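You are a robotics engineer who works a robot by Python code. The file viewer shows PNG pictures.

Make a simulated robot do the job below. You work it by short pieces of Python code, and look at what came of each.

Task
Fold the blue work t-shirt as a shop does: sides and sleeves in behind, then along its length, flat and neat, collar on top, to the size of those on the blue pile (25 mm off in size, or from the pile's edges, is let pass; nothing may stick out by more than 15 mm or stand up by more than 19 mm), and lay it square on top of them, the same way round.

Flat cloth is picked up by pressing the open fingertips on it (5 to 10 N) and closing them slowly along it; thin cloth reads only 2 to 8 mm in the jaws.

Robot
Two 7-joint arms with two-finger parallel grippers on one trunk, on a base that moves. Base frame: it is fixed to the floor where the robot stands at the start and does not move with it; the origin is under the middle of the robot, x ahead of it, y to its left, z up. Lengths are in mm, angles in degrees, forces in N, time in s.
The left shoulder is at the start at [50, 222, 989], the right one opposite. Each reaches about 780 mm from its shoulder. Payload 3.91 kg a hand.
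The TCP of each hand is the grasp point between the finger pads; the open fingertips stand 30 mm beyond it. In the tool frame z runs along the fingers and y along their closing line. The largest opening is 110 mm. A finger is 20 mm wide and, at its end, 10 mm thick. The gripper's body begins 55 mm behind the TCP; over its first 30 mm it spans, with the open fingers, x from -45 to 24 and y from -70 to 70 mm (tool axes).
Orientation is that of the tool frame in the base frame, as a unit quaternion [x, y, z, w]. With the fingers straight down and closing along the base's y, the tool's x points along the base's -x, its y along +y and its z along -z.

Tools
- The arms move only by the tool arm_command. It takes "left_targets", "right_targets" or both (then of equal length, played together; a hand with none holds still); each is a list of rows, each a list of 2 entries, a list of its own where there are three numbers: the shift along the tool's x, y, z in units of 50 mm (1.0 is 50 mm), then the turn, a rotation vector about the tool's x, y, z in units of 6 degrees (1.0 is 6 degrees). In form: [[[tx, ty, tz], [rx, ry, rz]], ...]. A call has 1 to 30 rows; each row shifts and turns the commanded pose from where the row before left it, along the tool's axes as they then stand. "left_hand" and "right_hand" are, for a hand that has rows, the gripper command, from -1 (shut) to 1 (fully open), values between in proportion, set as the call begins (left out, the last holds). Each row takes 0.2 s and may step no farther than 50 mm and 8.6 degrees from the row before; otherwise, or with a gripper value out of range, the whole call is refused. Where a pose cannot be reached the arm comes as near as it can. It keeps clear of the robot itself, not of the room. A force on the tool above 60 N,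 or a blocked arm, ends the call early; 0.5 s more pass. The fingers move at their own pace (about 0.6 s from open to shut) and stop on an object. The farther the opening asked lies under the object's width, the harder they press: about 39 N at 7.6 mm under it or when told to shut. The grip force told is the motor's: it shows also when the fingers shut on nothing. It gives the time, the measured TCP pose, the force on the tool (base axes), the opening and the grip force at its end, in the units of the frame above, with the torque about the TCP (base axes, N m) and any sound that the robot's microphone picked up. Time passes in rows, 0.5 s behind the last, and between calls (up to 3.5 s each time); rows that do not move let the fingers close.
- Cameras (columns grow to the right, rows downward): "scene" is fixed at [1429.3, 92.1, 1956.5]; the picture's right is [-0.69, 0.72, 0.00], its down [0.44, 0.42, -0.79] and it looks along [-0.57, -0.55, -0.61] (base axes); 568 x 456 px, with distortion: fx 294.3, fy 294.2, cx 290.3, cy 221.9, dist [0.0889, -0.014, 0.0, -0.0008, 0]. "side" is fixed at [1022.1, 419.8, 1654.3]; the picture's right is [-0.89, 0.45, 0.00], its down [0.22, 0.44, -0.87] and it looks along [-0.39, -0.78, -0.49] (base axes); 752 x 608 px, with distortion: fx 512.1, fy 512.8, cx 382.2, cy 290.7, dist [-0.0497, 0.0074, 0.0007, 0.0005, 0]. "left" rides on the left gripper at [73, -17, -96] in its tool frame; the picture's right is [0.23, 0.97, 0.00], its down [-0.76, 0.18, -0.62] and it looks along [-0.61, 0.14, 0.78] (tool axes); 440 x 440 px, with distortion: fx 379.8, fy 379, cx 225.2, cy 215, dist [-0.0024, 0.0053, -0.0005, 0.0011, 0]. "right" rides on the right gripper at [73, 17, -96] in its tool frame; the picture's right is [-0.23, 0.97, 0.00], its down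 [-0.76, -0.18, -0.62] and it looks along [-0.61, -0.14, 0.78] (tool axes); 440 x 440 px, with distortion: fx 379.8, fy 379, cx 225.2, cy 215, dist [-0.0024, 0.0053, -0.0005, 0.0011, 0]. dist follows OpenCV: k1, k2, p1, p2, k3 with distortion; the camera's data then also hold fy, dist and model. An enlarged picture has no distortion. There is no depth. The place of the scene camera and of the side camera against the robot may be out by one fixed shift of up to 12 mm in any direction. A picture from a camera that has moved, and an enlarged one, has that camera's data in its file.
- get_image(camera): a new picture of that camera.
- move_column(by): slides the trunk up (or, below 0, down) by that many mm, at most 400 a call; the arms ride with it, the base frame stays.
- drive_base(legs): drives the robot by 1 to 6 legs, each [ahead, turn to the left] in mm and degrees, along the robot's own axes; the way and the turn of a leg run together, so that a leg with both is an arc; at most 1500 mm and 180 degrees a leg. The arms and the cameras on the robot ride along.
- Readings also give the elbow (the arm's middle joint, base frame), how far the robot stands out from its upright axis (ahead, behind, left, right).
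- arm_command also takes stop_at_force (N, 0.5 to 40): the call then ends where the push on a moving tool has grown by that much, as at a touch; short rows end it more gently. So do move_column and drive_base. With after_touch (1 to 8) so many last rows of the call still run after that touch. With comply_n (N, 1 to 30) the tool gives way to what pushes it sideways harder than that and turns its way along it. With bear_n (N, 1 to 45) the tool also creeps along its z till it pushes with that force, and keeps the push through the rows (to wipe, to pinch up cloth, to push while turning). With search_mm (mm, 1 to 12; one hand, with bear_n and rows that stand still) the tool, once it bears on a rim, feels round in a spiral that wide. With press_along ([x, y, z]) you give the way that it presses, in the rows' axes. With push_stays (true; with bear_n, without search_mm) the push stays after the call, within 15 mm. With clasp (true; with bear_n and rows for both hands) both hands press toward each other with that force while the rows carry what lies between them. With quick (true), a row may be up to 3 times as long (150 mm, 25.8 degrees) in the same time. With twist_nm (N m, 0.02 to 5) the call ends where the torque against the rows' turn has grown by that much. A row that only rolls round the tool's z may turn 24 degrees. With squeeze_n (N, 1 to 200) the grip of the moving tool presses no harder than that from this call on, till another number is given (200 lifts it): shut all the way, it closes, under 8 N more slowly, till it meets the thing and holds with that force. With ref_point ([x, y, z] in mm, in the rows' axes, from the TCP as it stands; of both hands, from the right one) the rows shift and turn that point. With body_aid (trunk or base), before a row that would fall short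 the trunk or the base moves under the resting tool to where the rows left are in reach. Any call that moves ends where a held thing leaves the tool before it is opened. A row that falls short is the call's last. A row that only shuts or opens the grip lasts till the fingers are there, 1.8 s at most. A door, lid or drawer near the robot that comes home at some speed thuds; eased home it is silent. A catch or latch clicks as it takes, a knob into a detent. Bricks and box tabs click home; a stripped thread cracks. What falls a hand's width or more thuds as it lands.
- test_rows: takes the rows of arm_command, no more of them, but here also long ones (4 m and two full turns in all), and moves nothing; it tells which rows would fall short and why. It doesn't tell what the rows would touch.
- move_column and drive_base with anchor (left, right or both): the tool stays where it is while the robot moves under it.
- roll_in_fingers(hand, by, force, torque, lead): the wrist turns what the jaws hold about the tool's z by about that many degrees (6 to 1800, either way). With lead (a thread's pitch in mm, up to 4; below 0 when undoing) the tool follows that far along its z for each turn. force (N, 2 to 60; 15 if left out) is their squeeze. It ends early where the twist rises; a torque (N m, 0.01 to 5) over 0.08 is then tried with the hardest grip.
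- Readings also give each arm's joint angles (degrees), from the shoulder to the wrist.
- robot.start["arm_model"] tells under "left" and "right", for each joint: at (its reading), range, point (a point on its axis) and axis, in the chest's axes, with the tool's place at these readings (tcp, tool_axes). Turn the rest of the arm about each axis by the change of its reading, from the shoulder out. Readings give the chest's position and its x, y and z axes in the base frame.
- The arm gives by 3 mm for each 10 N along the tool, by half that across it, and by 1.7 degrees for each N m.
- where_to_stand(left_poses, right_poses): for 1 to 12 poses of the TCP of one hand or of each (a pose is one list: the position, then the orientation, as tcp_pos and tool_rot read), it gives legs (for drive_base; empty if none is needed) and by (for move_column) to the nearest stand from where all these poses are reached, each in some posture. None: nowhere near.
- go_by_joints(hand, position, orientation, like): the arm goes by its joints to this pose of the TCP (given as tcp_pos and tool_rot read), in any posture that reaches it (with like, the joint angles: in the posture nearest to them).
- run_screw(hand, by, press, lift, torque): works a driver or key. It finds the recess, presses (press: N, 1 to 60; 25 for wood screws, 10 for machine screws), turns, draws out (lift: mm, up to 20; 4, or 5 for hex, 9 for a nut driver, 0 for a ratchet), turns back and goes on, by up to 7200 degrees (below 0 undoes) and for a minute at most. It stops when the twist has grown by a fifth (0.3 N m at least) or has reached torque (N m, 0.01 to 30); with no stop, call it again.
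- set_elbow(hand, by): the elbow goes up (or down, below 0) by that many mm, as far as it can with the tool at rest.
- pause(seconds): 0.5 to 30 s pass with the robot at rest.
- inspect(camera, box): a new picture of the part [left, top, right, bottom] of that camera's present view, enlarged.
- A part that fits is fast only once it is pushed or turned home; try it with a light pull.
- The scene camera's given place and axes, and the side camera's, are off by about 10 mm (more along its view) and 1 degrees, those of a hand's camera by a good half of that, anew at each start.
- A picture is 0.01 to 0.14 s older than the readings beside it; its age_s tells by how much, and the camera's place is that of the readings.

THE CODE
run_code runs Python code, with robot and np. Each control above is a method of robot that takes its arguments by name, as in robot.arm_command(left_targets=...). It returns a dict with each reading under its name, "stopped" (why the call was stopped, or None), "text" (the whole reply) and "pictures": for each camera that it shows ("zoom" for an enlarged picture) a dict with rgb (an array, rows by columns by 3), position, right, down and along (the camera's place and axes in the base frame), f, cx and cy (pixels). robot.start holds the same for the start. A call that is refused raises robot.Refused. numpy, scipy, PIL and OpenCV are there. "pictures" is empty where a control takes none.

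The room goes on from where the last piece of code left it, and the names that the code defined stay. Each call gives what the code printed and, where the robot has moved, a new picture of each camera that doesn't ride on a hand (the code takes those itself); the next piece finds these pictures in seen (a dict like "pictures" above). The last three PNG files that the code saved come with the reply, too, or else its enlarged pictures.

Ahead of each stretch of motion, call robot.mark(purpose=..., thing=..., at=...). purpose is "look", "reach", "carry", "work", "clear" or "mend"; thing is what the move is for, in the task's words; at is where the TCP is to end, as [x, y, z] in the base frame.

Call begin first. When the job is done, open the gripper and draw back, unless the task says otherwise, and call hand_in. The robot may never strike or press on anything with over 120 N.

Request:
begin()

```text
The code runs in /workdir/runs/start0.
t: 0.0
left_tcp_pos: [449.6, 99.4, 1124.4]
left_tool_rot: [-0.001, 1.0, 0.001, 0.0]
left_wrist_force: [0.0, 0.0, 0.0]
left_wrist_torque: [0.0, 0.0, 0.0]
left_grip_width: 109.9
left_grip_force: 0.1
left_joint angles: [148.1, 8.4, -131.0, 58.7, -29.5, 102.9, -144.7]
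left_elbow: [218.0, 251.0, 1234.0]
right_tcp_pos: [281.9, -191.0, 1099.5]
right_tool_rot: [-0.003, 1.0, 0.0, -0.001]
right_wrist_force: [0.0, 0.0, 0.0]
right_wrist_torque: [0.0, 0.0, 0.0]
right_grip_width: 109.9
right_grip_force: 0.1
right_joint angles: [-9.0, 139.5, 52.9, 106.8, -31.3, 100.5, -128.9]
right_elbow: [99.0, -403.0, 1220.0]
trunk travel left (down, up): [-231.0, 252.0]
robot x, y, heading: [4.8, 2.4, -0.1]
stands out: [500.0, 290.0, 320.0, 480.0]
chest position: [0.0, 0.0, 988.6]
chest axes: [[1.0, 0.0, 0.0], [0.0, 1.0, 0.0], [0.0, 0.0, 1.0]]
at 0 s; pictures: scene, side
```

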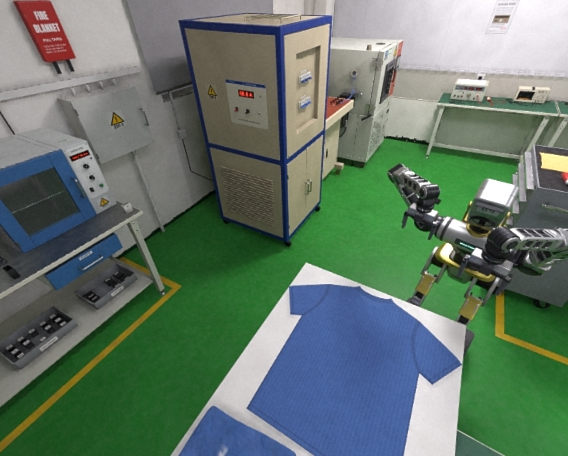

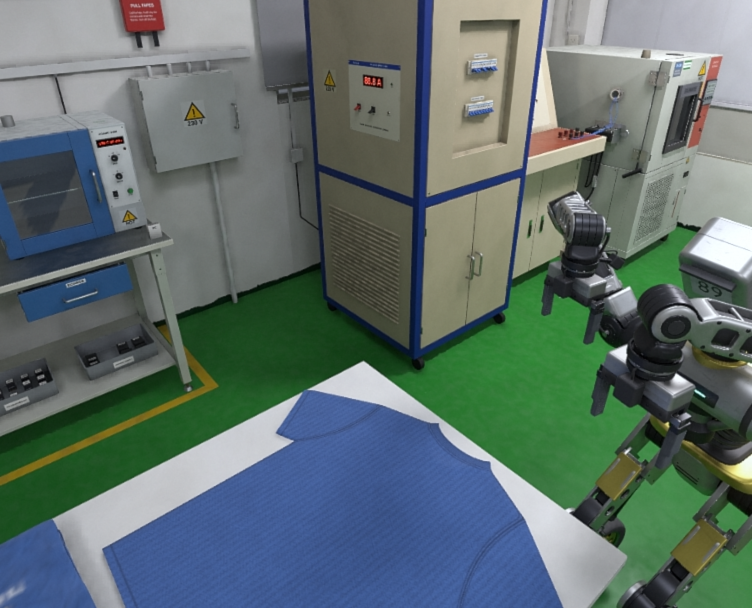

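```python
import json, cv2
from PIL import Image
def show(d,depth=0):
    for k,v in d.items():
        if isinstance(v,dict): print(' '*depth+k+':'); show(v,depth+2)
        elif isinstance(v,np.ndarray) and v.size>30: print(' '*depth+k, v.shape)
        else: print(' '*depth+k, v)
show(robot.start)
for c in ['left','right']:
    r=robot.get_image(camera=c)
    p=r['pictures'][c]
    Image.fromarray(p['rgb']).resize((880,880),Image.LANCZOS).save(c+'.png')
    show(p)
```

```text
stopped None
text t: 0.0
left_tcp_pos: [449.6, 99.4, 1124.4]
left_tool_rot: [-0.001, 1.0, 0.001, 0.0]
left_wrist_force: [0.0, 0.0, 0.0]
left_wrist_torque: [0.0, 0.0, 0.0]
left_grip_width: 109.9
left_grip_force: 0.1
left_joint angles: [148.1, 8.4, -131.0, 58.7, -29.5, 102.9, -144.7]
left_elbow: [218.0, 251.0, 1234.0]
right_tcp_pos: [281.9, -191.0, 1099.5]
right_tool_rot: [-0.003, 1.0, 0.0, -0.001]
right_wrist_force: [0.0, 0.0, 0.0]
right_wrist_torque: [0.0, 0.0, 0.0]
right_grip_width: 109.9
right_grip_force: 0.1
right_joint angles: [-9.0, 139.5, 52.9, 106.8, -31.3, 100.5, -128.9]
right_elbow: [99.0, -403.0, 1220.0]
trunk travel left (down, up): [-231.0, 252.0]
robot x, y, heading: [4.8, 2.4, -0.1]
stands out: [500.0, 290.0, 320.0, 480.0]
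chest position: [0.0, 0.0, 988.6]
chest axes: [[1.0, 0.0, 0.0], [0.0, 1.0, 0.0], [0.0, 0.0, 1.0]]
t 0.0
left_tcp_pos [449.6, 99.4, 1124.4]
left_tool_rot [-0.001, 1.0, 0.001, 0.0]
left_wrist_force [0.0, 0.0, 0.0]
left_wrist_torque [0.0, 0.0, 0.0]
left_grip_width 109.9
left_grip_force 0.1
left_joint angles [148.1, 8.4, -131.0, 58.7, -29.5, 102.9, -144.7]
left_elbow [218.0, 251.0, 1234.0]
right_tcp_pos [281.9, -191.0, 1099.5]
right_tool_rot [-0.003, 1.0, 0.0, -0.001]
right_wrist_force [0.0, 0.0, 0.0]
right_wrist_torque [0.0, 0.0, 0.0]
right_grip_width 109.9
right_grip_force 0.1
right_joint angles [-9.0, 139.5, 52.9, 106.8, -31.3, 100.5, -128.9]
right_elbow [99.0, -403.0, 1220.0]
trunk travel left (down, up) [-231.0, 252.0]
robot x, y, heading [4.8, 2.4, -0.1]
stands out [500.0, 290.0, 320.0, 480.0]
chest position [0.0, 0.0, 988.6]
chest axes [[1.0, 0.0, 0.0], [0.0, 1.0, 0.0], [0.0, 0.0, 1.0]]
pictures:
  scene:
    position [1429.3   92.1 1956.5]
    right [-0.6893  0.7245  0.    ]
    down [ 0.4432  0.4217 -0.791 ]
    along [-0.5731 -0.5452 -0.6118]
    f 294.3
    cx 290.3
    cy 221.9
    fy 294.2
    dist [ 0.0889 -0.014   0.     -0.0008  0.    ]
    model radial
    age_s 0.043
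    rgb (456, 568, 3)
  right:
    position [ 209.6 -174.6 1195. ]
    right [2.221e-01 9.750e-01 4.000e-04]
    down [ 0.7628 -0.174   0.6227]
    along [ 0.6072 -0.138  -0.7825]
    f 379.8
    cx 225.2
    cy 215.0
    fy 379.0
    dist [-0.0024  0.0053 -0.0005  0.0011  0.    ]
    model radial
    age_s 0.036
    rgb (440, 440, 3)
  left:
    position [ 377.5   83.5 1220.5]
    right [-2.286e-01  9.735e-01  6.000e-04]
    down [0.7609 0.1783 0.624 ]
    along [ 0.6074  0.1431 -0.7814]
    f 379.8
    cx 225.2
    cy 215.0
    fy 379.0
    dist [-0.0024  0.0053 -0.0005  0.0011  0.    ]
    model radial
    age_s 0.04
    rgb (440, 440, 3)
  side:
    position [1022.1  419.8 1654.3]
    right [-0.8924  0.4512  0.    ]
    down [ 0.2227  0.4404 -0.8697]
    along [-0.3924 -0.7762 -0.4935]
    f 512.1
    cx 382.2
    cy 290.7
    fy 512.8
    dist [-0.0497  0.0074  0.0007  0.0005  0.    ]
    model radial
    age_s 0.044
    rgb (608, 752, 3)
arm_model:
  left:
    at [148.15, 8.41, -130.95, 58.66, -29.52, 102.87, -144.73]
    range [[-66.0, 170.0], [-23.0, 147.0], [-147.0, 147.0], [2.0, 144.0], [-164.0, 164.0], [-115.0, 115.0], [-172.0, 172.0]]
    point [[50.0, 157.8, 0.0], [50.0, 222.2, 0.0], [96.6, 235.3, 75.0], [217.7, 250.8, 245.0], [293.6, 209.3, 282.4], [449.7, 99.2, 325.9], [449.6, 99.3, 270.9]]
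    axis [[0.0, -1.0, 0.0], [-0.8494, 0.0, 0.5277], [-0.522, -0.1462, -0.8403], [0.5909, 0.6484, -0.48], [-0.7968, 0.5621, -0.2217], [0.5763, 0.8172, 0.0005], [0.0005, -0.001, 1.0]]
    slides [False, False, False, False, False, False, False]
    tcp [449.6, 99.4, 135.9]
    tool_axes [[-1.0, -0.0013, 0.0005], [-0.0013, 1.0, 0.001], [-0.0005, 0.001, -1.0]]
  right:
    at [-9.05, 139.52, 52.85, 106.78, -31.3, 100.5, -128.93]
    range [[-66.0, 170.0], [-23.0, 147.0], [-147.0, 147.0], [2.0, 144.0], [-164.0, 164.0], [-115.0, 115.0], [-172.0, 172.0]]
    point [[50.0, -157.8, 0.0], [50.0, -222.2, 0.0], [60.7, -280.2, 67.1], [99.1, -403.3, 231.9], [162.0, -341.5, 265.4], [282.3, -191.1, 300.9], [282.2, -191.1, 245.9]]
    axis [[0.0, -1.0, 0.0], [-0.9876, 0.0, 0.1572], [0.1196, -0.6492, 0.7511], [-0.7256, 0.4593, 0.5125], [0.6143, 0.7679, 0.1816], [-0.7811, 0.6244, 0.0018], [-0.0018, 0.0006, -1.0]]
    slides [False, False, False, False, False, False, False]
    tcp [281.9, -191.0, 110.9]
    tool_axes [[-1.0, -0.0051, 0.0018], [-0.0051, 1.0, 0.0006], [-0.0018, 0.0006, -1.0]]
position [ 377.5   83.5 1220.5]
right [-2.286e-01  9.735e-01  6.000e-04]
down [0.7609 0.1783 0.624 ]
along [ 0.6074  0.1431 -0.7814]
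f 379.8
cx 225.2
cy 215.0
fy 379.0
dist [-0.0024  0.0053 -0.0005  0.0011  0.    ]
model radial
age_s 0.04
rgb (440, 440, 3)
position [ 209.6 -174.6 1195. ]
right [2.221e-01 9.750e-01 4.000e-04]
down [ 0.7628 -0.174   0.6227]
along [ 0.6072 -0.138  -0.7825]
f 379.8
cx 225.2
cy 215.0
fy 379.0
dist [-0.0024  0.0053 -0.0005  0.0011  0.    ]
model radial
age_s 0.036
rgb (440, 440, 3)
at 0 s; pictures: left.png, right.png
```

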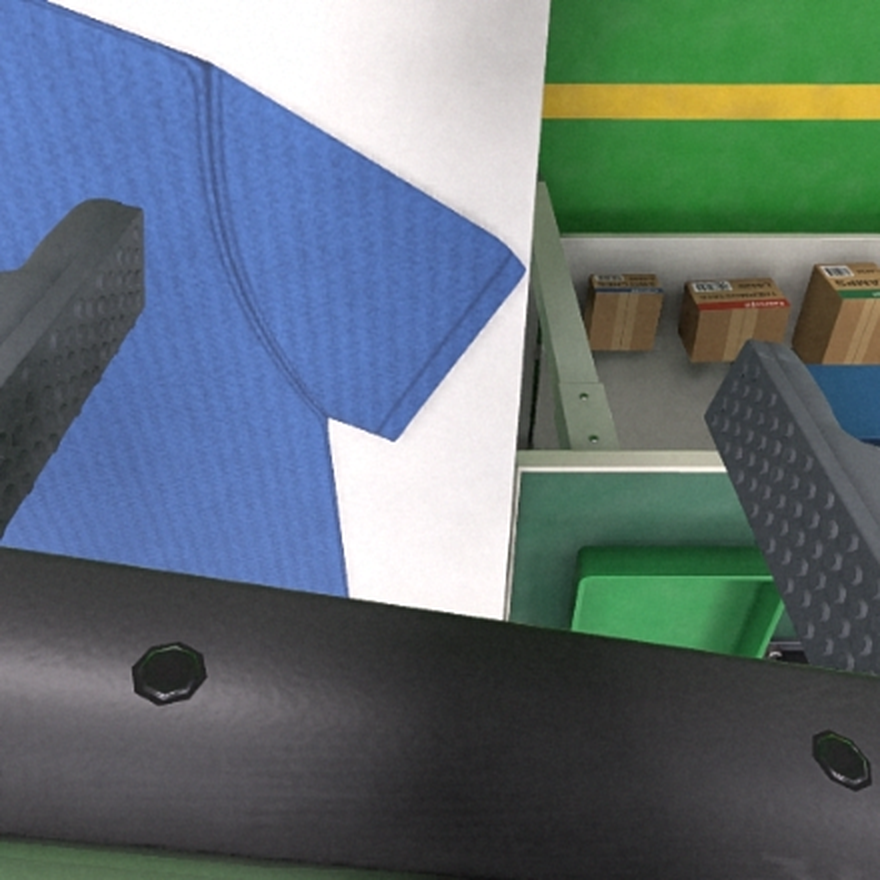

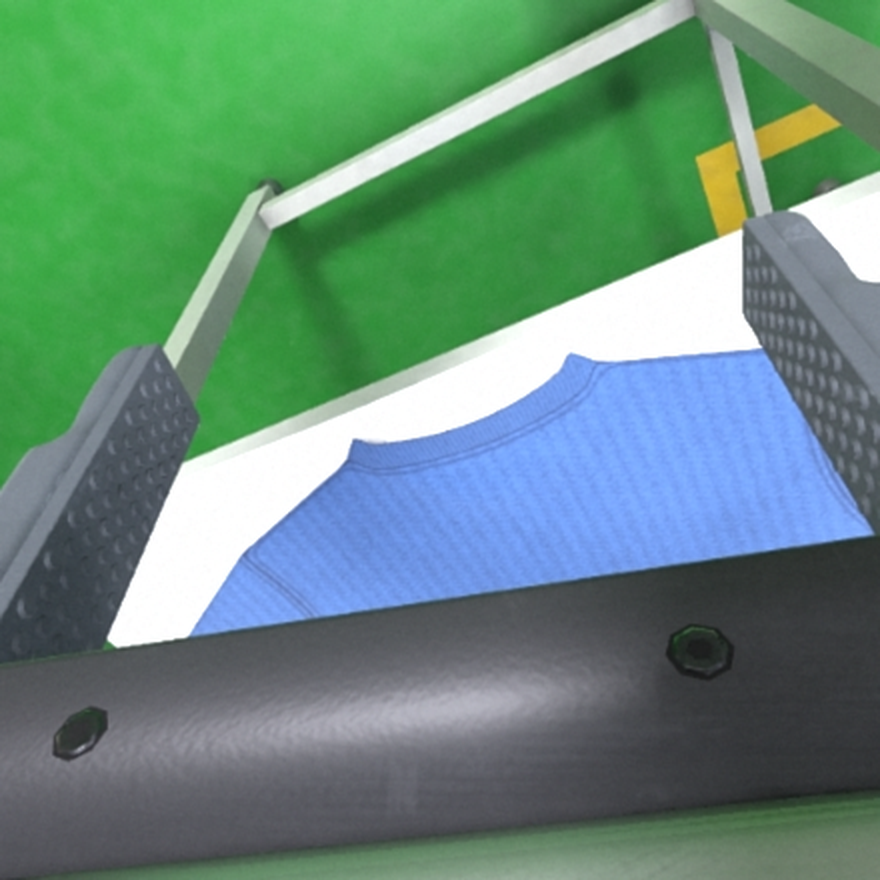

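```python
def zoom(cam,box,name=None):
    r=robot.inspect(camera=cam,box=box); p=r['pictures']['zoom']
    if name: Image.fromarray(p['rgb']).save(name)
    return p
z1=zoom('scene',[160,240,480,456],'z1.png')
z2=zoom('scene',[165,385,315,456],'z2.png')
z3=zoom('side',[0,340,640,608],'z3.png')
for z in (z1,z2,z3): show(z)
```

```text
position [1429.3   92.1 1956.5]
right [-0.6893  0.7245  0.    ]
down [ 0.4432  0.4217 -0.791 ]
along [-0.5731 -0.5452 -0.6118]
f 535.9
cx 233.0
cy 43.9
age_s 0.043
rgb (453, 568, 3)
position [1429.3   92.1 1956.5]
right [-0.6893  0.7245  0.    ]
down [ 0.4432  0.4217 -0.791 ]
along [-0.5731 -0.5452 -0.6118]
f 1155.4
cx 473.2
cy -429.0
age_s 0.043
rgb (453, 568, 3)
position [1022.1  419.8 1654.3]
right [-0.8924  0.4512  0.    ]
down [ 0.2227  0.4404 -0.8697]
along [-0.3924 -0.7762 -0.4935]
f 579.1
cx 451.9
cy 230.4
age_s 0.044
rgb (605, 752, 3)
at 0 s; pictures: z1.png, z2.png, z3.png
```

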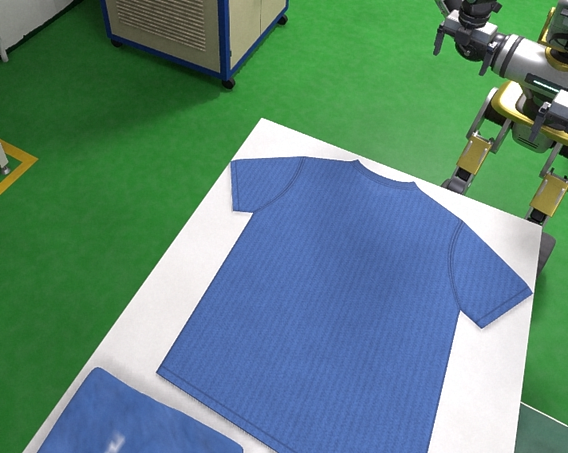

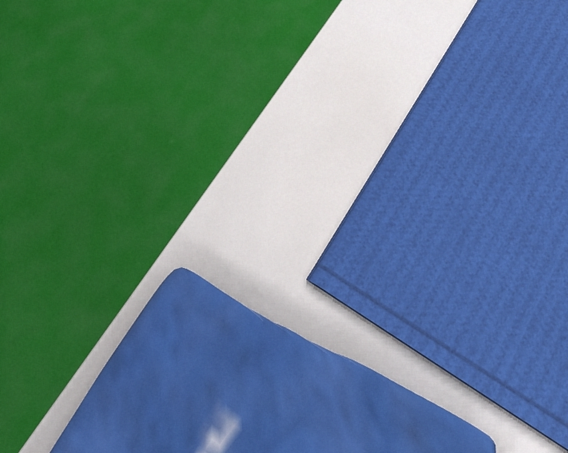

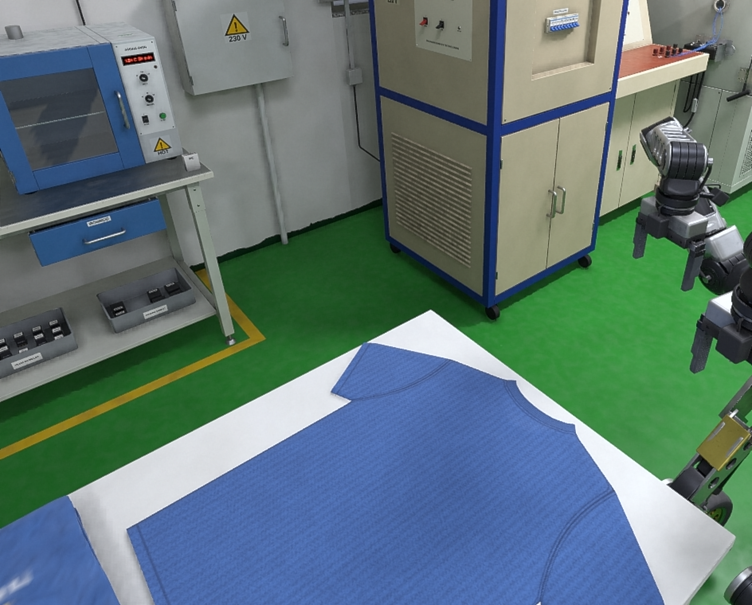

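```python
S=robot.start['pictures']
def K(p): return np.array([[p['f'],0,p['cx']],[0,p.get('fy',p['f']),p['cy']],[0,0,1.]])
def Rc(p): return np.array([p['right'],p['down'],p['along']],float)
def dist(p): return np.array(p.get('dist',[0,0,0,0,0]),float)
def ray(p,uv):
    x=cv2.undistortPoints(np.array(uv,float).reshape(-1,1,2),K(p),dist(p)).reshape(-1,2)
    d=np.c_[x,np.ones(len(x))]@Rc(p)
    return d/np.linalg.norm(d,axis=1,keepdims=True)
def hit(p,uv,z):
    d=ray(p,uv); o=np.array(p['position'],float)
    return o+d*((z-o[2])/d[:,2])[:,None]
def proj(p,X):
    X=np.array(X,float).reshape(-1,3)
    c=(X-np.array(p['position']))@Rc(p).T
    uv,_=cv2.projectPoints(c.reshape(-1,1,3),np.zeros(3),np.zeros(3),K(p),dist(p))
    uv=uv.reshape(-1,2); uv[c[:,2]<=1]=-1e4
    return uv
def tri(obs):
    A=np.zeros((3,3));b=np.zeros(3)
    for p,uv in obs:
        d=ray(p,uv)[0]; M=np.eye(3)-np.outer(d,d); A+=M; b+=M@np.array(p['position'])
    X=np.linalg.solve(A,b)
    return X,[np.round(proj(p,X)[0]-uv,1) for p,uv in obs]
pts={'tabR':[(z1,(262,118)),(z3,(431,310))],
'tabL':[(z1,(541,226)),(z3,(736,535))],
'colR':[(z1,(357,160)),(z3,(515,380)),(S['right'],(355/2,439/2))],
'colL':[(z1,(415,182)),(z3,(574,424)),(S['right'],(573/2,352/2))],
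'slR_top':[(z1,(231,162)),(z3,(366,342))],
'slR_bot':[(z1,(232,210)),(z3,(331,392))],
'pitR':[(z1,(253,212)),(z3,(352,401))],
'hemR':[(z1,(156,373)),(z3,(127,528))],
'shL':[(z1,(463,219)),(z3,(615,491)),(S['left'],(211/2,63/2))],
'slL_top':[(z1,(533,293)),(S['left'],(526/2,269/2))],
'slL_bot':[(z1,(481,328)),(S['left'],(395/2,441/2))],
'pitL':[(z1,(460,311)),(S['left'],(328/2,418/2))],
'pile':[(z1,(98,367)),(z3,(68,495))],
}
for k,o in pts.items():
    X,e=tri(o); print(k,np.round(X),e)
```

```text
tabR [ 544. -632.  781.] [array([-0.7,  2.6]), array([ 1.6, -2.9])]
tabL [352. 116. 781.] [array([-0.5,  5.2]), array([ 2.7, -7.7])]
colR [ 505. -314.  806.] [array([2.4, 5.1]), array([ 0.3, -4.1]), array([-5.4,  1.2])]
colL [ 467. -164.  810.] [array([2. , 5.2]), array([ 1.6, -5.4]), array([-4.9,  1.4])]
slR_top [ 732. -581.  787.] [array([-0.5,  2.1]), array([ 1.3, -2.3])]
slR_bot [ 845. -469.  787.] [array([-0.6,  3.6]), array([ 2.2, -4. ])]
pitR [ 815. -425.  789.] [array([-0.6,  3.9]), array([ 2.3, -4.4])]
hemR [1221. -315.  800.] [array([-0.4,  3.4]), array([ 2.5, -3.7])]
shL [493. -19. 812.] [array([3.2, 8. ]), array([ 1.4, -7.6]), array([-8.7, -3.6])]
slL_top [560. 164. 828.] [array([3.5, 1.5]), array([-5.8, -0.9])]
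slL_bot [705. 115. 822.] [array([3.7, 2.3]), array([-5.4, -0.9])]
pitL [700.  68. 817.] [array([3.4, 2.5]), array([-5.5, -0.9])]
pile [1297. -393.  831.] [array([-0.5,  3.4]), array([ 2.6, -3.5])]
at 0 s; pictures: none, as the robot has not moved
```

```python
def ortho(p,z,xr,yr,s=1.0,O=(0,0),ang=0,grid=100):
    # picture: up = +u (frame x), left = +v (frame y)
    us=np.arange(xr[1],xr[0],-s); vs=np.arange(yr[1],yr[0],-s)
    U,V=np.meshgrid(us,vs,indexing='ij')
    c,sn=np.cos(np.radians(ang)),np.sin(np.radians(ang))
    X=np.stack([O[0]+c*U-sn*V,O[1]+sn*U+c*V,np.full_like(U,z,dtype=float)],-1).reshape(-1,3)
    cc=(X-np.array(p['position']))@Rc(p).T
    x=cc[:,0]/cc[:,2]; y=cc[:,1]/cc[:,2]; k1,k2,p1,p2,k3=dist(p); r2=x*x+y*y
    rad=1+k1*r2+k2*r2*r2+k3*r2**3
    xd=x*rad+2*p1*x*y+p2*(r2+2*x*x); yd=y*rad+p1*(r2+2*y*y)+2*p2*x*y
    mu=p['f']*xd+p['cx']; mv=p.get('fy',p['f'])*yd+p['cy']
    bad=(cc[:,2]<1)|(r2>3.5); mu[bad]=-10
    im=cv2.remap(p['rgb'],mu.reshape(U.shape).astype('f4'),mv.reshape(U.shape).astype('f4'),cv2.INTER_CUBIC)
    im=np.ascontiguousarray(im)
    if grid:
        ov=im.copy()
        for u in np.arange(np.ceil(xr[0]/grid)*grid,xr[1],grid):
            r=int(round((xr[1]-u)/s)); cv2.line(ov,(0,r),(im.shape[1],r),(255,255,0),1); cv2.putText(im,str(int(u)),(2,r-2),0,0.4,(255,0,0),1);cv2.putText(ov,str(int(u)),(2,r-2),0,0.4,(255,0,0),1)
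        for v in np.arange(np.ceil(yr[0]/grid)*grid,yr[1],grid):
            r=int(round((yr[1]-v)/s)); cv2.line(ov,(r,0),(r,im.shape[0]),(255,255,0),1); cv2.putText(im,str(int(v)),(r+2,12),0,0.4,(255,0,0),1);cv2.putText(ov,str(int(v)),(r+2,12),0,0.4,(255,0,0),1)
        im=cv2.addWeighted(im,0.65,ov,0.35,0)
    return im
def save(im,n): Image.fromarray(im).save(n)
a=ortho(S['scene'],800,(200,1700),(-800,500),1.6)
b=ortho(S['side'],800,(200,1700),(-800,500),1.6)
save(np.hstack([a,b]),'o1.png')
save(ortho(S['scene'],0,(-1500,2600),(-2600,1300),4,grid=500),'o2.png')
save(cv2.resize(S['scene']['rgb'],None,fx=2.5,fy=2.5,interpolation=cv2.INTER_CUBIC),'o3.png')
```

```text
at 0 s; pictures: o1.png, o2.png, o3.png
```

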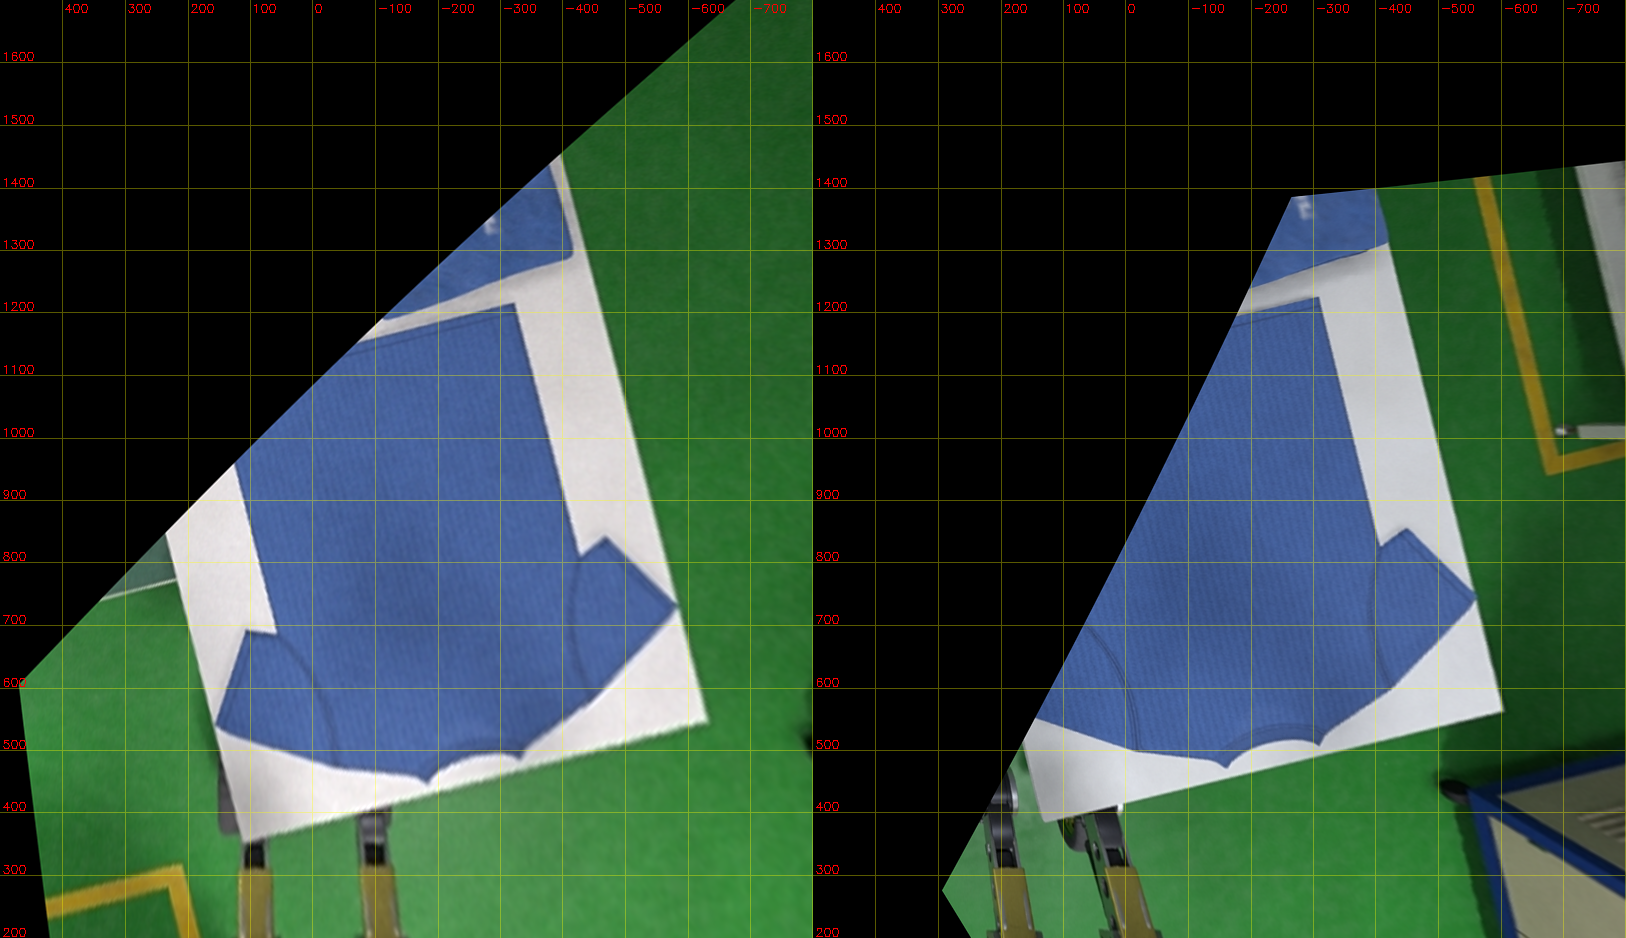

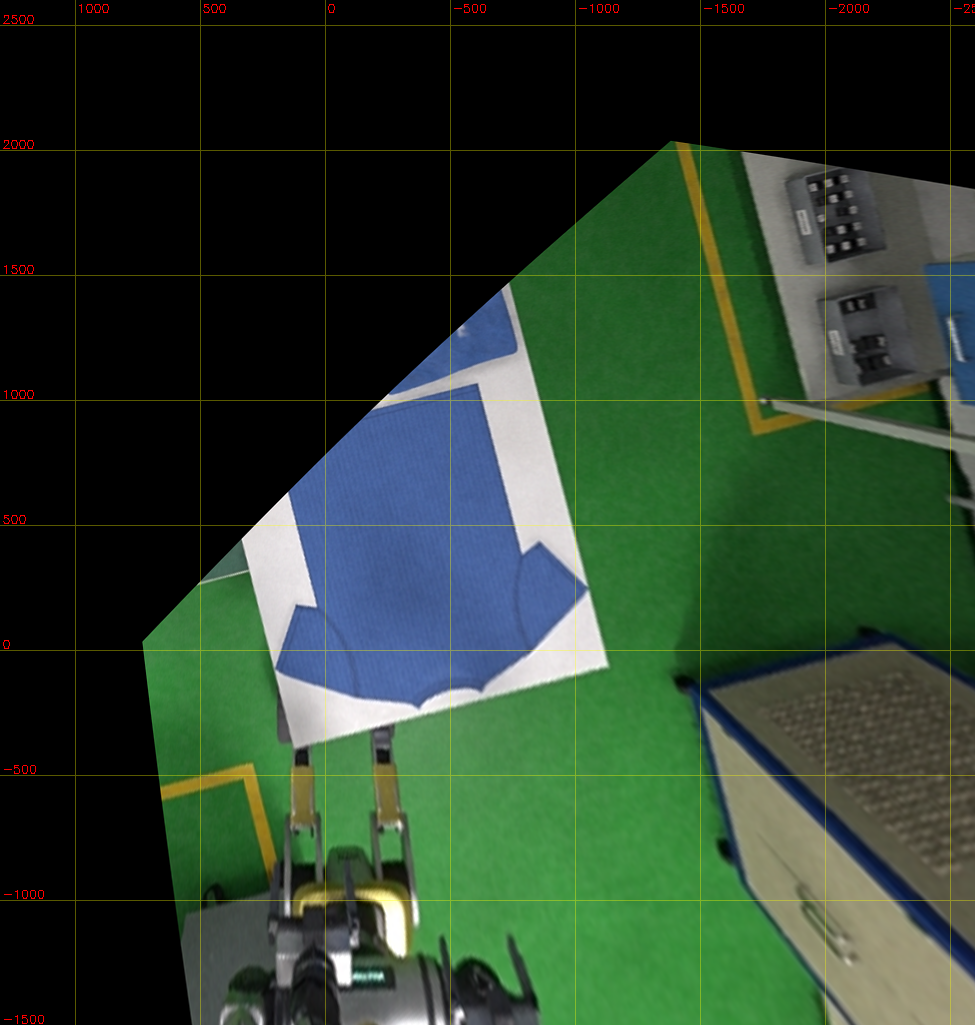

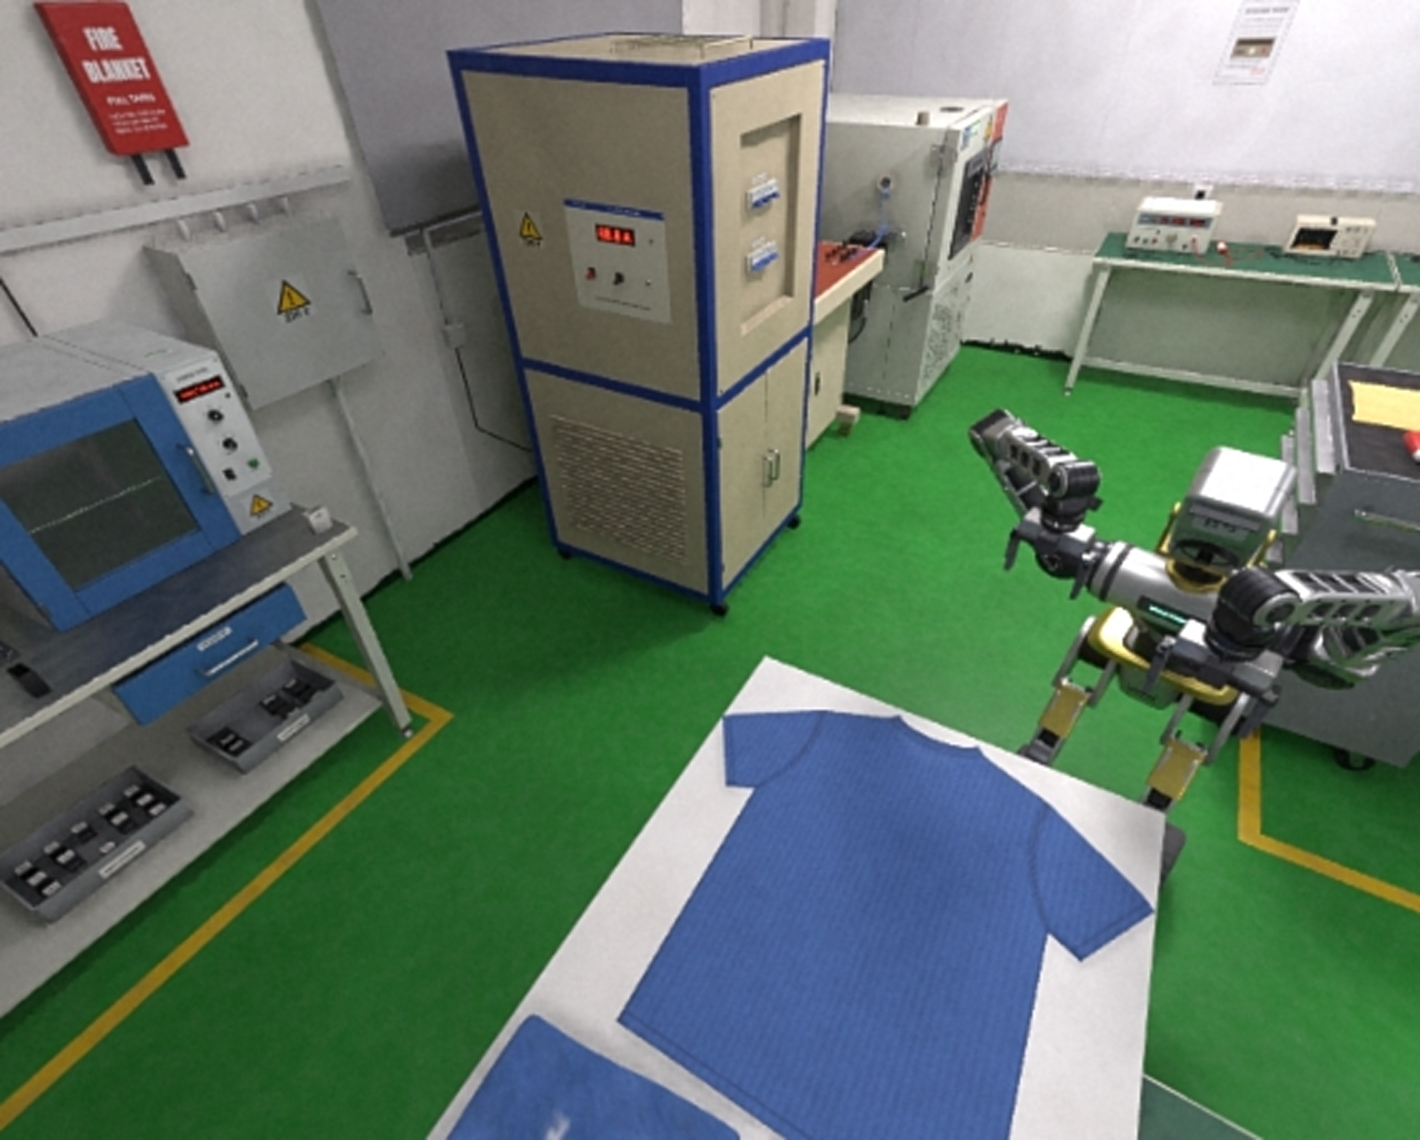

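```python
z4=zoom('scene',[380,160,568,360],'z4.png')
z5=zoom('side',[520,190,752,608],'z5.png')
save(cv2.resize(z4['rgb'],None,fx=2,fy=2,interpolation=cv2.INTER_CUBIC),'z4.png')
z6=zoom('side',[540,380,752,608],'z6.png')
save(cv2.resize(z6['rgb'],None,fx=1.5,fy=1.5,interpolation=cv2.INTER_CUBIC),'z6.png')
```

```text
at 0 s; pictures: z5.png, z4.png, z6.png
```

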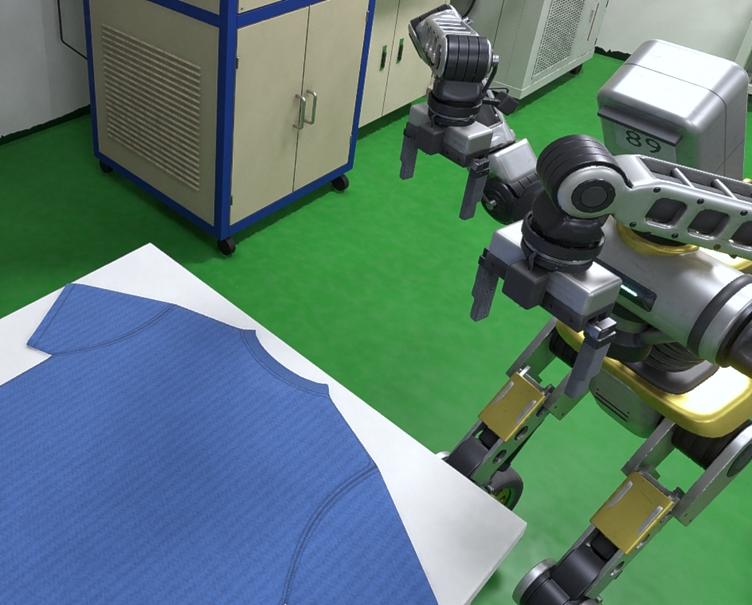

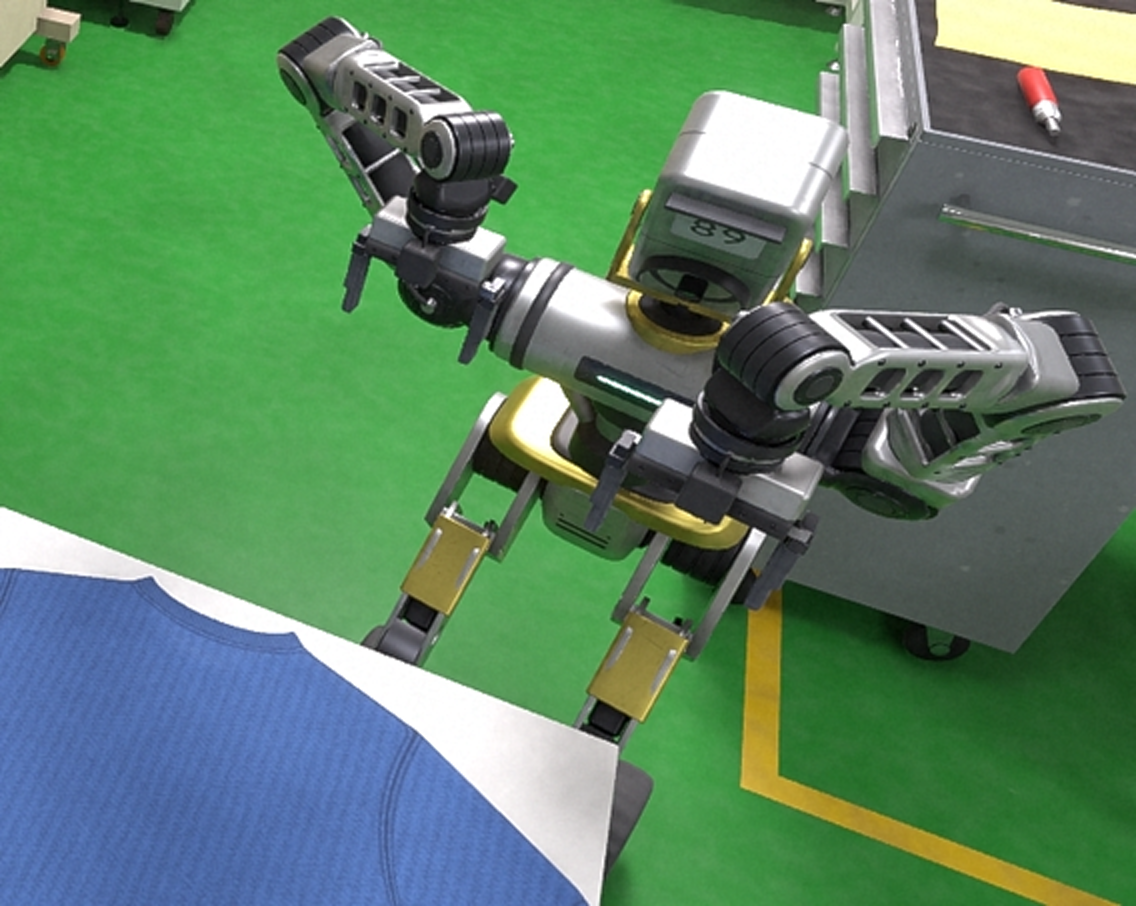

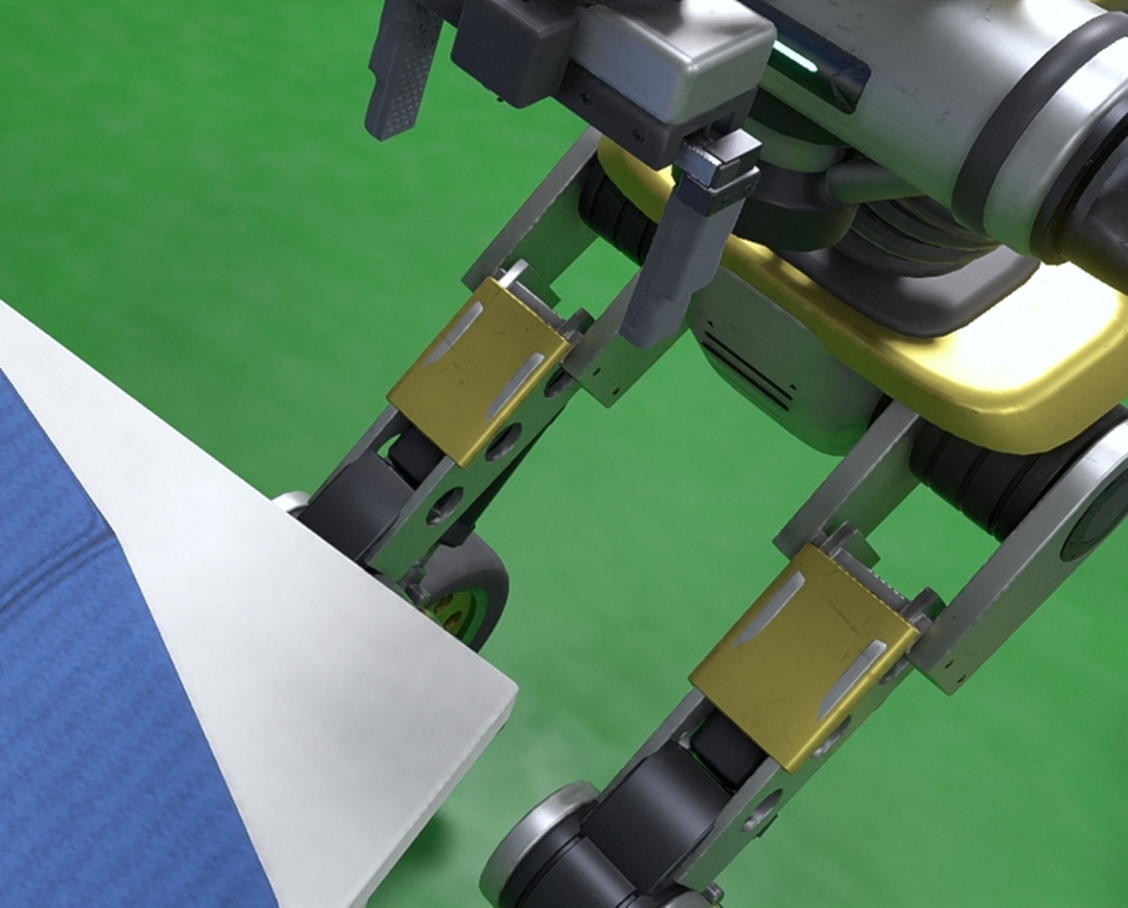

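```python
from scipy.spatial.transform import Rotation as Rot
from scipy.optimize import least_squares
h=lambda x,y:((x+.5)/2-.5,(y+.5)/2-.5); g=lambda x,y:((x+.5)/1.5-.5,(y+.5)/1.5-.5)
for n,o in {'plateR_top':[(z4,h(447,515)),(z6,g(492,277))],'plateR_bot':[(z4,h(401,590)),(z6,g(386,400))],
 'plateL_top':[(z4,h(635,608)),(z6,g(813,544))],'plateL_bot':[(z4,h(641,722)),(z6,g(790,772))],
 'kneeR':[(z4,h(378,632)),(z6,g(290,495))],'pelvL':[(z4,h(725,535)),(z6,g(1010,420))],'belly':[(z4,h(600,545)),(z6,g(790,420))],
 'thighL':[(z4,h(695,655)),(z6,g(950,692))],'led':[(z4,h(657,398)),(z6,g(815,68))],
 'fR1':[(z4,h(349,309)),(z5,(407,177))],'fR2':[(z4,h(465,361)),(z5,(468,217))],'fL1':[(z4,h(595,529)),(z5,(481,318))],'fL2':[(z4,h(757,607)),(z5,(577,393))]}.items():
    X,e=tri(o); print(n,np.round(X),e)
# table legs from the right hand camera
for n,uv in {'footR':(268/2,187/2),'stretchR':(270/2,215/2)}.items():
    print(n,np.round(hit(S['right'],uv,0)),np.round(hit(S['right'],uv,150)))
print('cabinet',np.round(hit(S['scene'],(720/2.5,612/2.5),0)),'bench leg',np.round(hit(S['scene'],(410/2.5,735/2.5),0)))
print('bench corner',tri([(S['scene'],(357/2.5,530/2.5)),(S['side'],(173,240))]))
```

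```text
plateR_top [ -31. -172.  588.] [array([-1.5,  5.2]), array([  6., -12.])]
plateR_bot [  46. -176.  498.] [array([-1.1,  5.5]), array([  5.5, -12.8])]
plateL_top [-44.  66. 582.] [array([-1.5,  7.3]), array([  7.6, -18.2])]
plateL_bot [ 36. 132. 495.] [array([-0.7,  6.8]), array([  5.5, -17.7])]
kneeR [ 157. -156.  505.] [array([-1.1, 11.8]), array([  9. , -28.1])]
pelvL [-111.  106.  698.] [array([-2.1,  5.9]), array([  8.3, -14.7])]
belly [-131.   -5.  570.] [array([-1.9,  7. ]), array([  8. , -16.9])]
thighL [-91. 147. 513.] [array([-1.3,  8.1]), array([  7.4, -21.1])]
led [  0. -15. 921.] [array([-2.9,  6. ]), array([  9.8, -14.4])]
fR1 [ 242. -288. 1044.] [array([-1.6,  3.6]), array([ 2.8, -4.4])]
fR2 [ 237. -163. 1043.] [array([-1.7,  3.8]), array([ 3.1, -4.8])]
fL1 [ 416.   19. 1073.] [array([-1.9,  5.4]), array([ 4.1, -7.2])]
fL2 [ 415.  145. 1076.] [array([-1.9,  6. ]), array([ 4.7, -8.7])]
footR [[ 586. -560.    0.]] [[ 539. -511.  150.]]
stretchR [[ 631. -574.    0.]] [[ 578. -524.  150.]]
cabinet [[ -120. -1413.     0.]] bench leg [[  997. -1734.    -0.]]
bench corner (array([  922.58173501, -1759.44468808,   772.18876836]), [array([ 0.1, -0.3]), array([-0.3,  0.4])])
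at 0 s; pictures: none, as the robot has not moved
```

```python
def patch(cam,p0,X=None,uv=None,half=20):
    # enlarged patch around a point, returns picture dict
    if uv is None: uv=proj(p0,X)[0]
    H,W=p0['rgb'].shape[:2]; hw=half*W/H
    box=[float(np.clip(uv[0]-hw,0,W-2*hw)),float(np.clip(uv[1]-half,0,H-2*half))]; box+= [box[0]+2*hw,box[1]+2*half]
    return robot.inspect(camera=cam,box=[int(round(b)) for b in box])['pictures']['zoom']
feat={}
for k,o in pts.items():
    for p,uv in o:
        cam='scene' if p is z1 else 'side' if p is z3 else 'left' if p is S['left'] else 'right'
        d=ray(p,uv)[0]; feat[(k,cam)]=np.array(p['position'])+1000*d
for k,(a,b) in {'fR1':((349,309),(407,177)),'fR2':((465,361),(468,217)),'fL1':((595,529),(481,318)),'fL2':((757,607),(577,393))}.items():
    feat[(k,'scene')]=np.array(z4['position'])+1000*ray(z4,h(*a))[0]
    feat[(k,'side')]=np.array(z5['position'])+1000*ray(z5,b)[0]
tiles=[];meta={}
for (k,cam),X in feat.items():
    z=patch(cam,S[cam],X,half=38 if cam!='side' else 50)
    uv=proj(z,X)[0]
    M=np.array([[2,0,100-2*uv[0]],[0,2,100-2*uv[1]]],float)
    t=cv2.warpAffine(z['rgb'],M,(200,200),flags=cv2.INTER_CUBIC)
    for q in range(0,200,20):
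        cv2.line(t,(q,0),(q,4),(255,0,0),1); cv2.line(t,(0,q),(4,q),(255,0,0),1)
    cv2.drawMarker(t,(100,100),(255,0,0),cv2.MARKER_CROSS,9,1)
    cv2.putText(t,f'{k} {cam}',(6,192),0,0.45,(255,60,0),1)
    meta[(k,cam)]=({kk:vv for kk,vv in z.items() if kk!='rgb'},uv); tiles.append(t)
while len(tiles)%7: tiles.append(np.zeros((200,200,3),'u1'))
save(np.vstack([np.hstack(tiles[i:i+7]) for i in range(0,len(tiles),7)]),'t.png')
print(z['f'])
```

```text
2948.3
at 0 s; pictures: t.png
```

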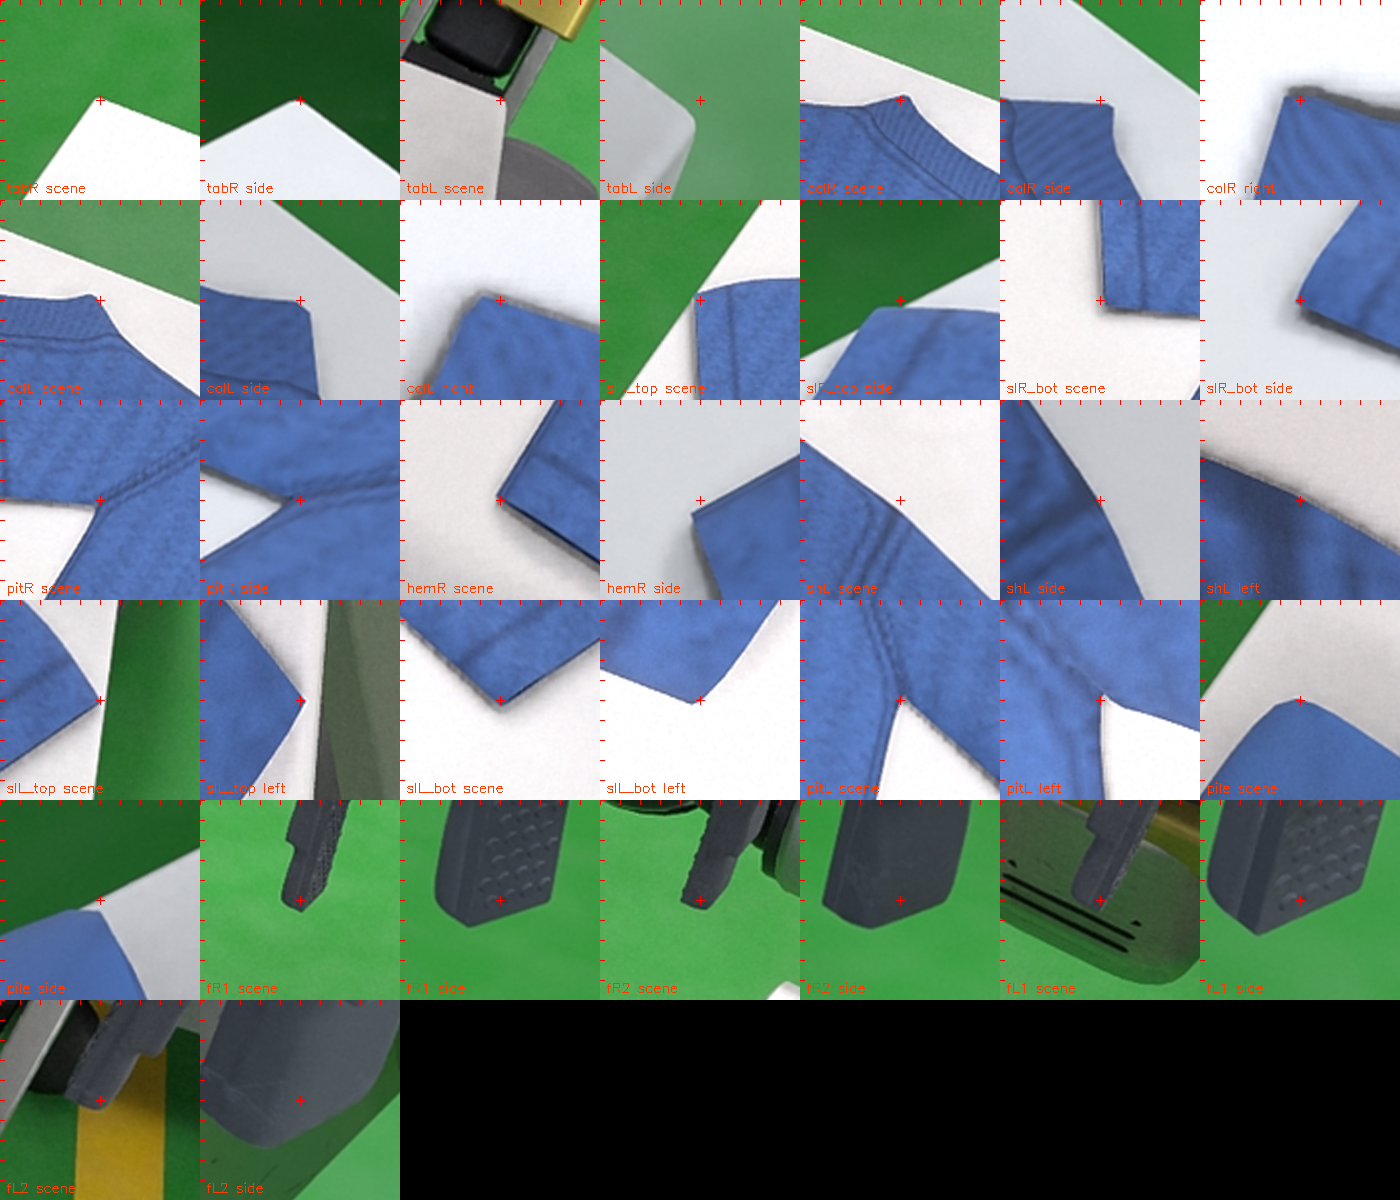

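```python
picks={('tabR','scene'):(101,96),('tabR','side'):(98,98),('tabL','scene'):(107,98),('tabL','side'):(98,117),
('colR','scene'):(106,95),('colR','side'):(112,104),('colR','right'):(88,95),('colL','scene'):(92,94),('colL','side'):(103,103),('colL','right'):(80,95),
('slR_top','scene'):(95,95),('slR_top','side'):(77,108),('slR_bot','scene'):(105,110),('slR_bot','side'):(96,103),('pitR','scene'):(97,106),('pitR','side'):(83,106),
('hemR','scene'):(97,97),('hemR','side'):(91,115),('slL_top','scene'):(99,103),('slL_top','left'):(105,102),('slL_bot','scene'):(102,106),('slL_bot','left'):(93,103),('pitL','scene'):(100,101),('pitL','left'):(104,94),
('fR1','scene'):(101,112),('fR1','side'):(69,127),('fR2','scene'):(106,110),('fR2','side'):(69,129),('fL1','scene'):(101,111),('fL1','side'):(57,135),('fL2','scene'):(102,110),('fL2','side'):(70,147)}
OBS=[]  # (point name, cam, camera dict, normalised xy)
def addobs(k,cam,z,uv,sig=1.0):
    x=cv2.undistortPoints(np.array(uv,float).reshape(1,1,2),K(z),dist(z)).ravel()
    OBS.append((k,cam,np.array(z['position'],float),Rc(z),x,sig))
for (k,cam),t in picks.items():
    z,uv=meta[(k,cam)]; addobs(k,cam,z,uv+(np.array(t)-100)/2)
KNOWN={'fR1':[291.9-.3,-246,1069.5],'fR2':[291.9+.3,-126,1069.5],'fL1':[459.6,44.4,1094.4],'fL2':[459.6,164.4,1094.4]}
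ONT={k:(0 if k.startswith('tab') else 5) for k,_ in picks if k not in KNOWN}
cams=['scene','side','left','right']
CAL={c:np.zeros(6) for c in cams}
def corr(cam,pos,R,d=None):
    d=CAL[cam] if d is None else d
    return pos+R.T@d[:3], Rot.from_rotvec(np.radians(d[3:])).as_matrix()@R
def fix(cam,p):
    q=dict(p); pos,R=corr(cam,np.array(p['position'],float),Rc(p))
    q['position']=pos; q['right'],q['down'],q['along']=R; return q
ZT_meas=None
def BA(verbose=True):
    global PT,ZT
    names=sorted({o[0] for o in OBS})
    x0=[np.concatenate([CAL[c] for c in cams]),[800.]]
    for n in names:
        if n in KNOWN: x0.append(KNOWN[n]); continue
        o=[o for o in OBS if o[0]==n][0]; d=np.r_[o[4],1]@o[3]; x0.append(o[2]+d*(805-o[2][2])/d[2])
    x0=np.concatenate(x0)
    def res(x,det=False):
        D={c:x[6*i:6*i+6] for i,c in enumerate(cams)}; zt=x[24]; P={n:x[25+3*i:28+3*i] for i,n in enumerate(names)}
        r=[];dd=[]
        for k,cam,pos,R,xy,sig in OBS:
            p,RR=corr(cam,pos,R,D[cam]); c=RR@(P[k]-p); e=(c[:2]/c[2]-xy)*c[2]; r+=list(e/sig); dd.append((k,cam,np.round(e,1)))
        for c in cams:
            s=1 if c in('scene','side') else .55
            r+=list(D[c][:3]/(10*s))+list(D[c][3:]/(0.8*s))
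        for n in names:
            if n in KNOWN: r+=list((P[n]-KNOWN[n])/1.2)
            if n in ONT: r.append((P[n][2]-zt-ONT[n])/1.5)
        if ZT_meas is not None: r.append((zt-ZT_meas)/0.7)
        return (dd,D,zt,P) if det else np.array(r)
    s=least_squares(res,x0,x_scale=1.0); dd,D,ZT,PT=res(s.x,True); CAL.update(D)
    cov=np.linalg.inv(s.jac.T@s.jac)
    if verbose:
        print('cost',s.cost,'zt',ZT,'+-',np.sqrt(cov[24,24]))
        for c in cams: print(c,np.round(D[c],2))
        print([d for d in dd if np.abs(d[2]).max()>1.5])
        for n in names: print(n,np.round(PT[n],1))
BA()
```

```text
cost 7.865347314794031 zt 796.7938135281468 +- 3.011292521273069
scene [ 4.89  6.71 -5.28  0.23 -0.37 -1.35]
side [-5.56 -3.09 -3.68 -0.02 -0.44 -0.37]
left [-1.01  0.2   1.71  0.01 -0.01  0.16]
right [ 0.23 -0.79  2.71 -0.07 -0.03 -0.09]
[]
colL [ 470.2 -159.2  801.4]
colR [ 505.  -307.2  801.8]
fL1 [ 459.8   43.8 1094.5]
fL2 [ 459.   164.4 1095. ]
fR1 [ 292.1 -246.2 1068.9]
fR2 [ 291.9 -125.4 1069.6]
hemR [1226.6 -315.   801.5]
pitL [713.3  74.5 800.6]
pitR [ 825.9 -409.9  801.5]
slL_bot [721.4 122.5 803. ]
slL_top [572.4 175.2 801.7]
slR_bot [ 854.4 -450.3  801.7]
slR_top [ 742.8 -562.4  802. ]
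tabL [382.5 133.3 796.9]
tabR [ 555.3 -606.7  797.5]
at 0 s; pictures: none, as the robot has not moved
```

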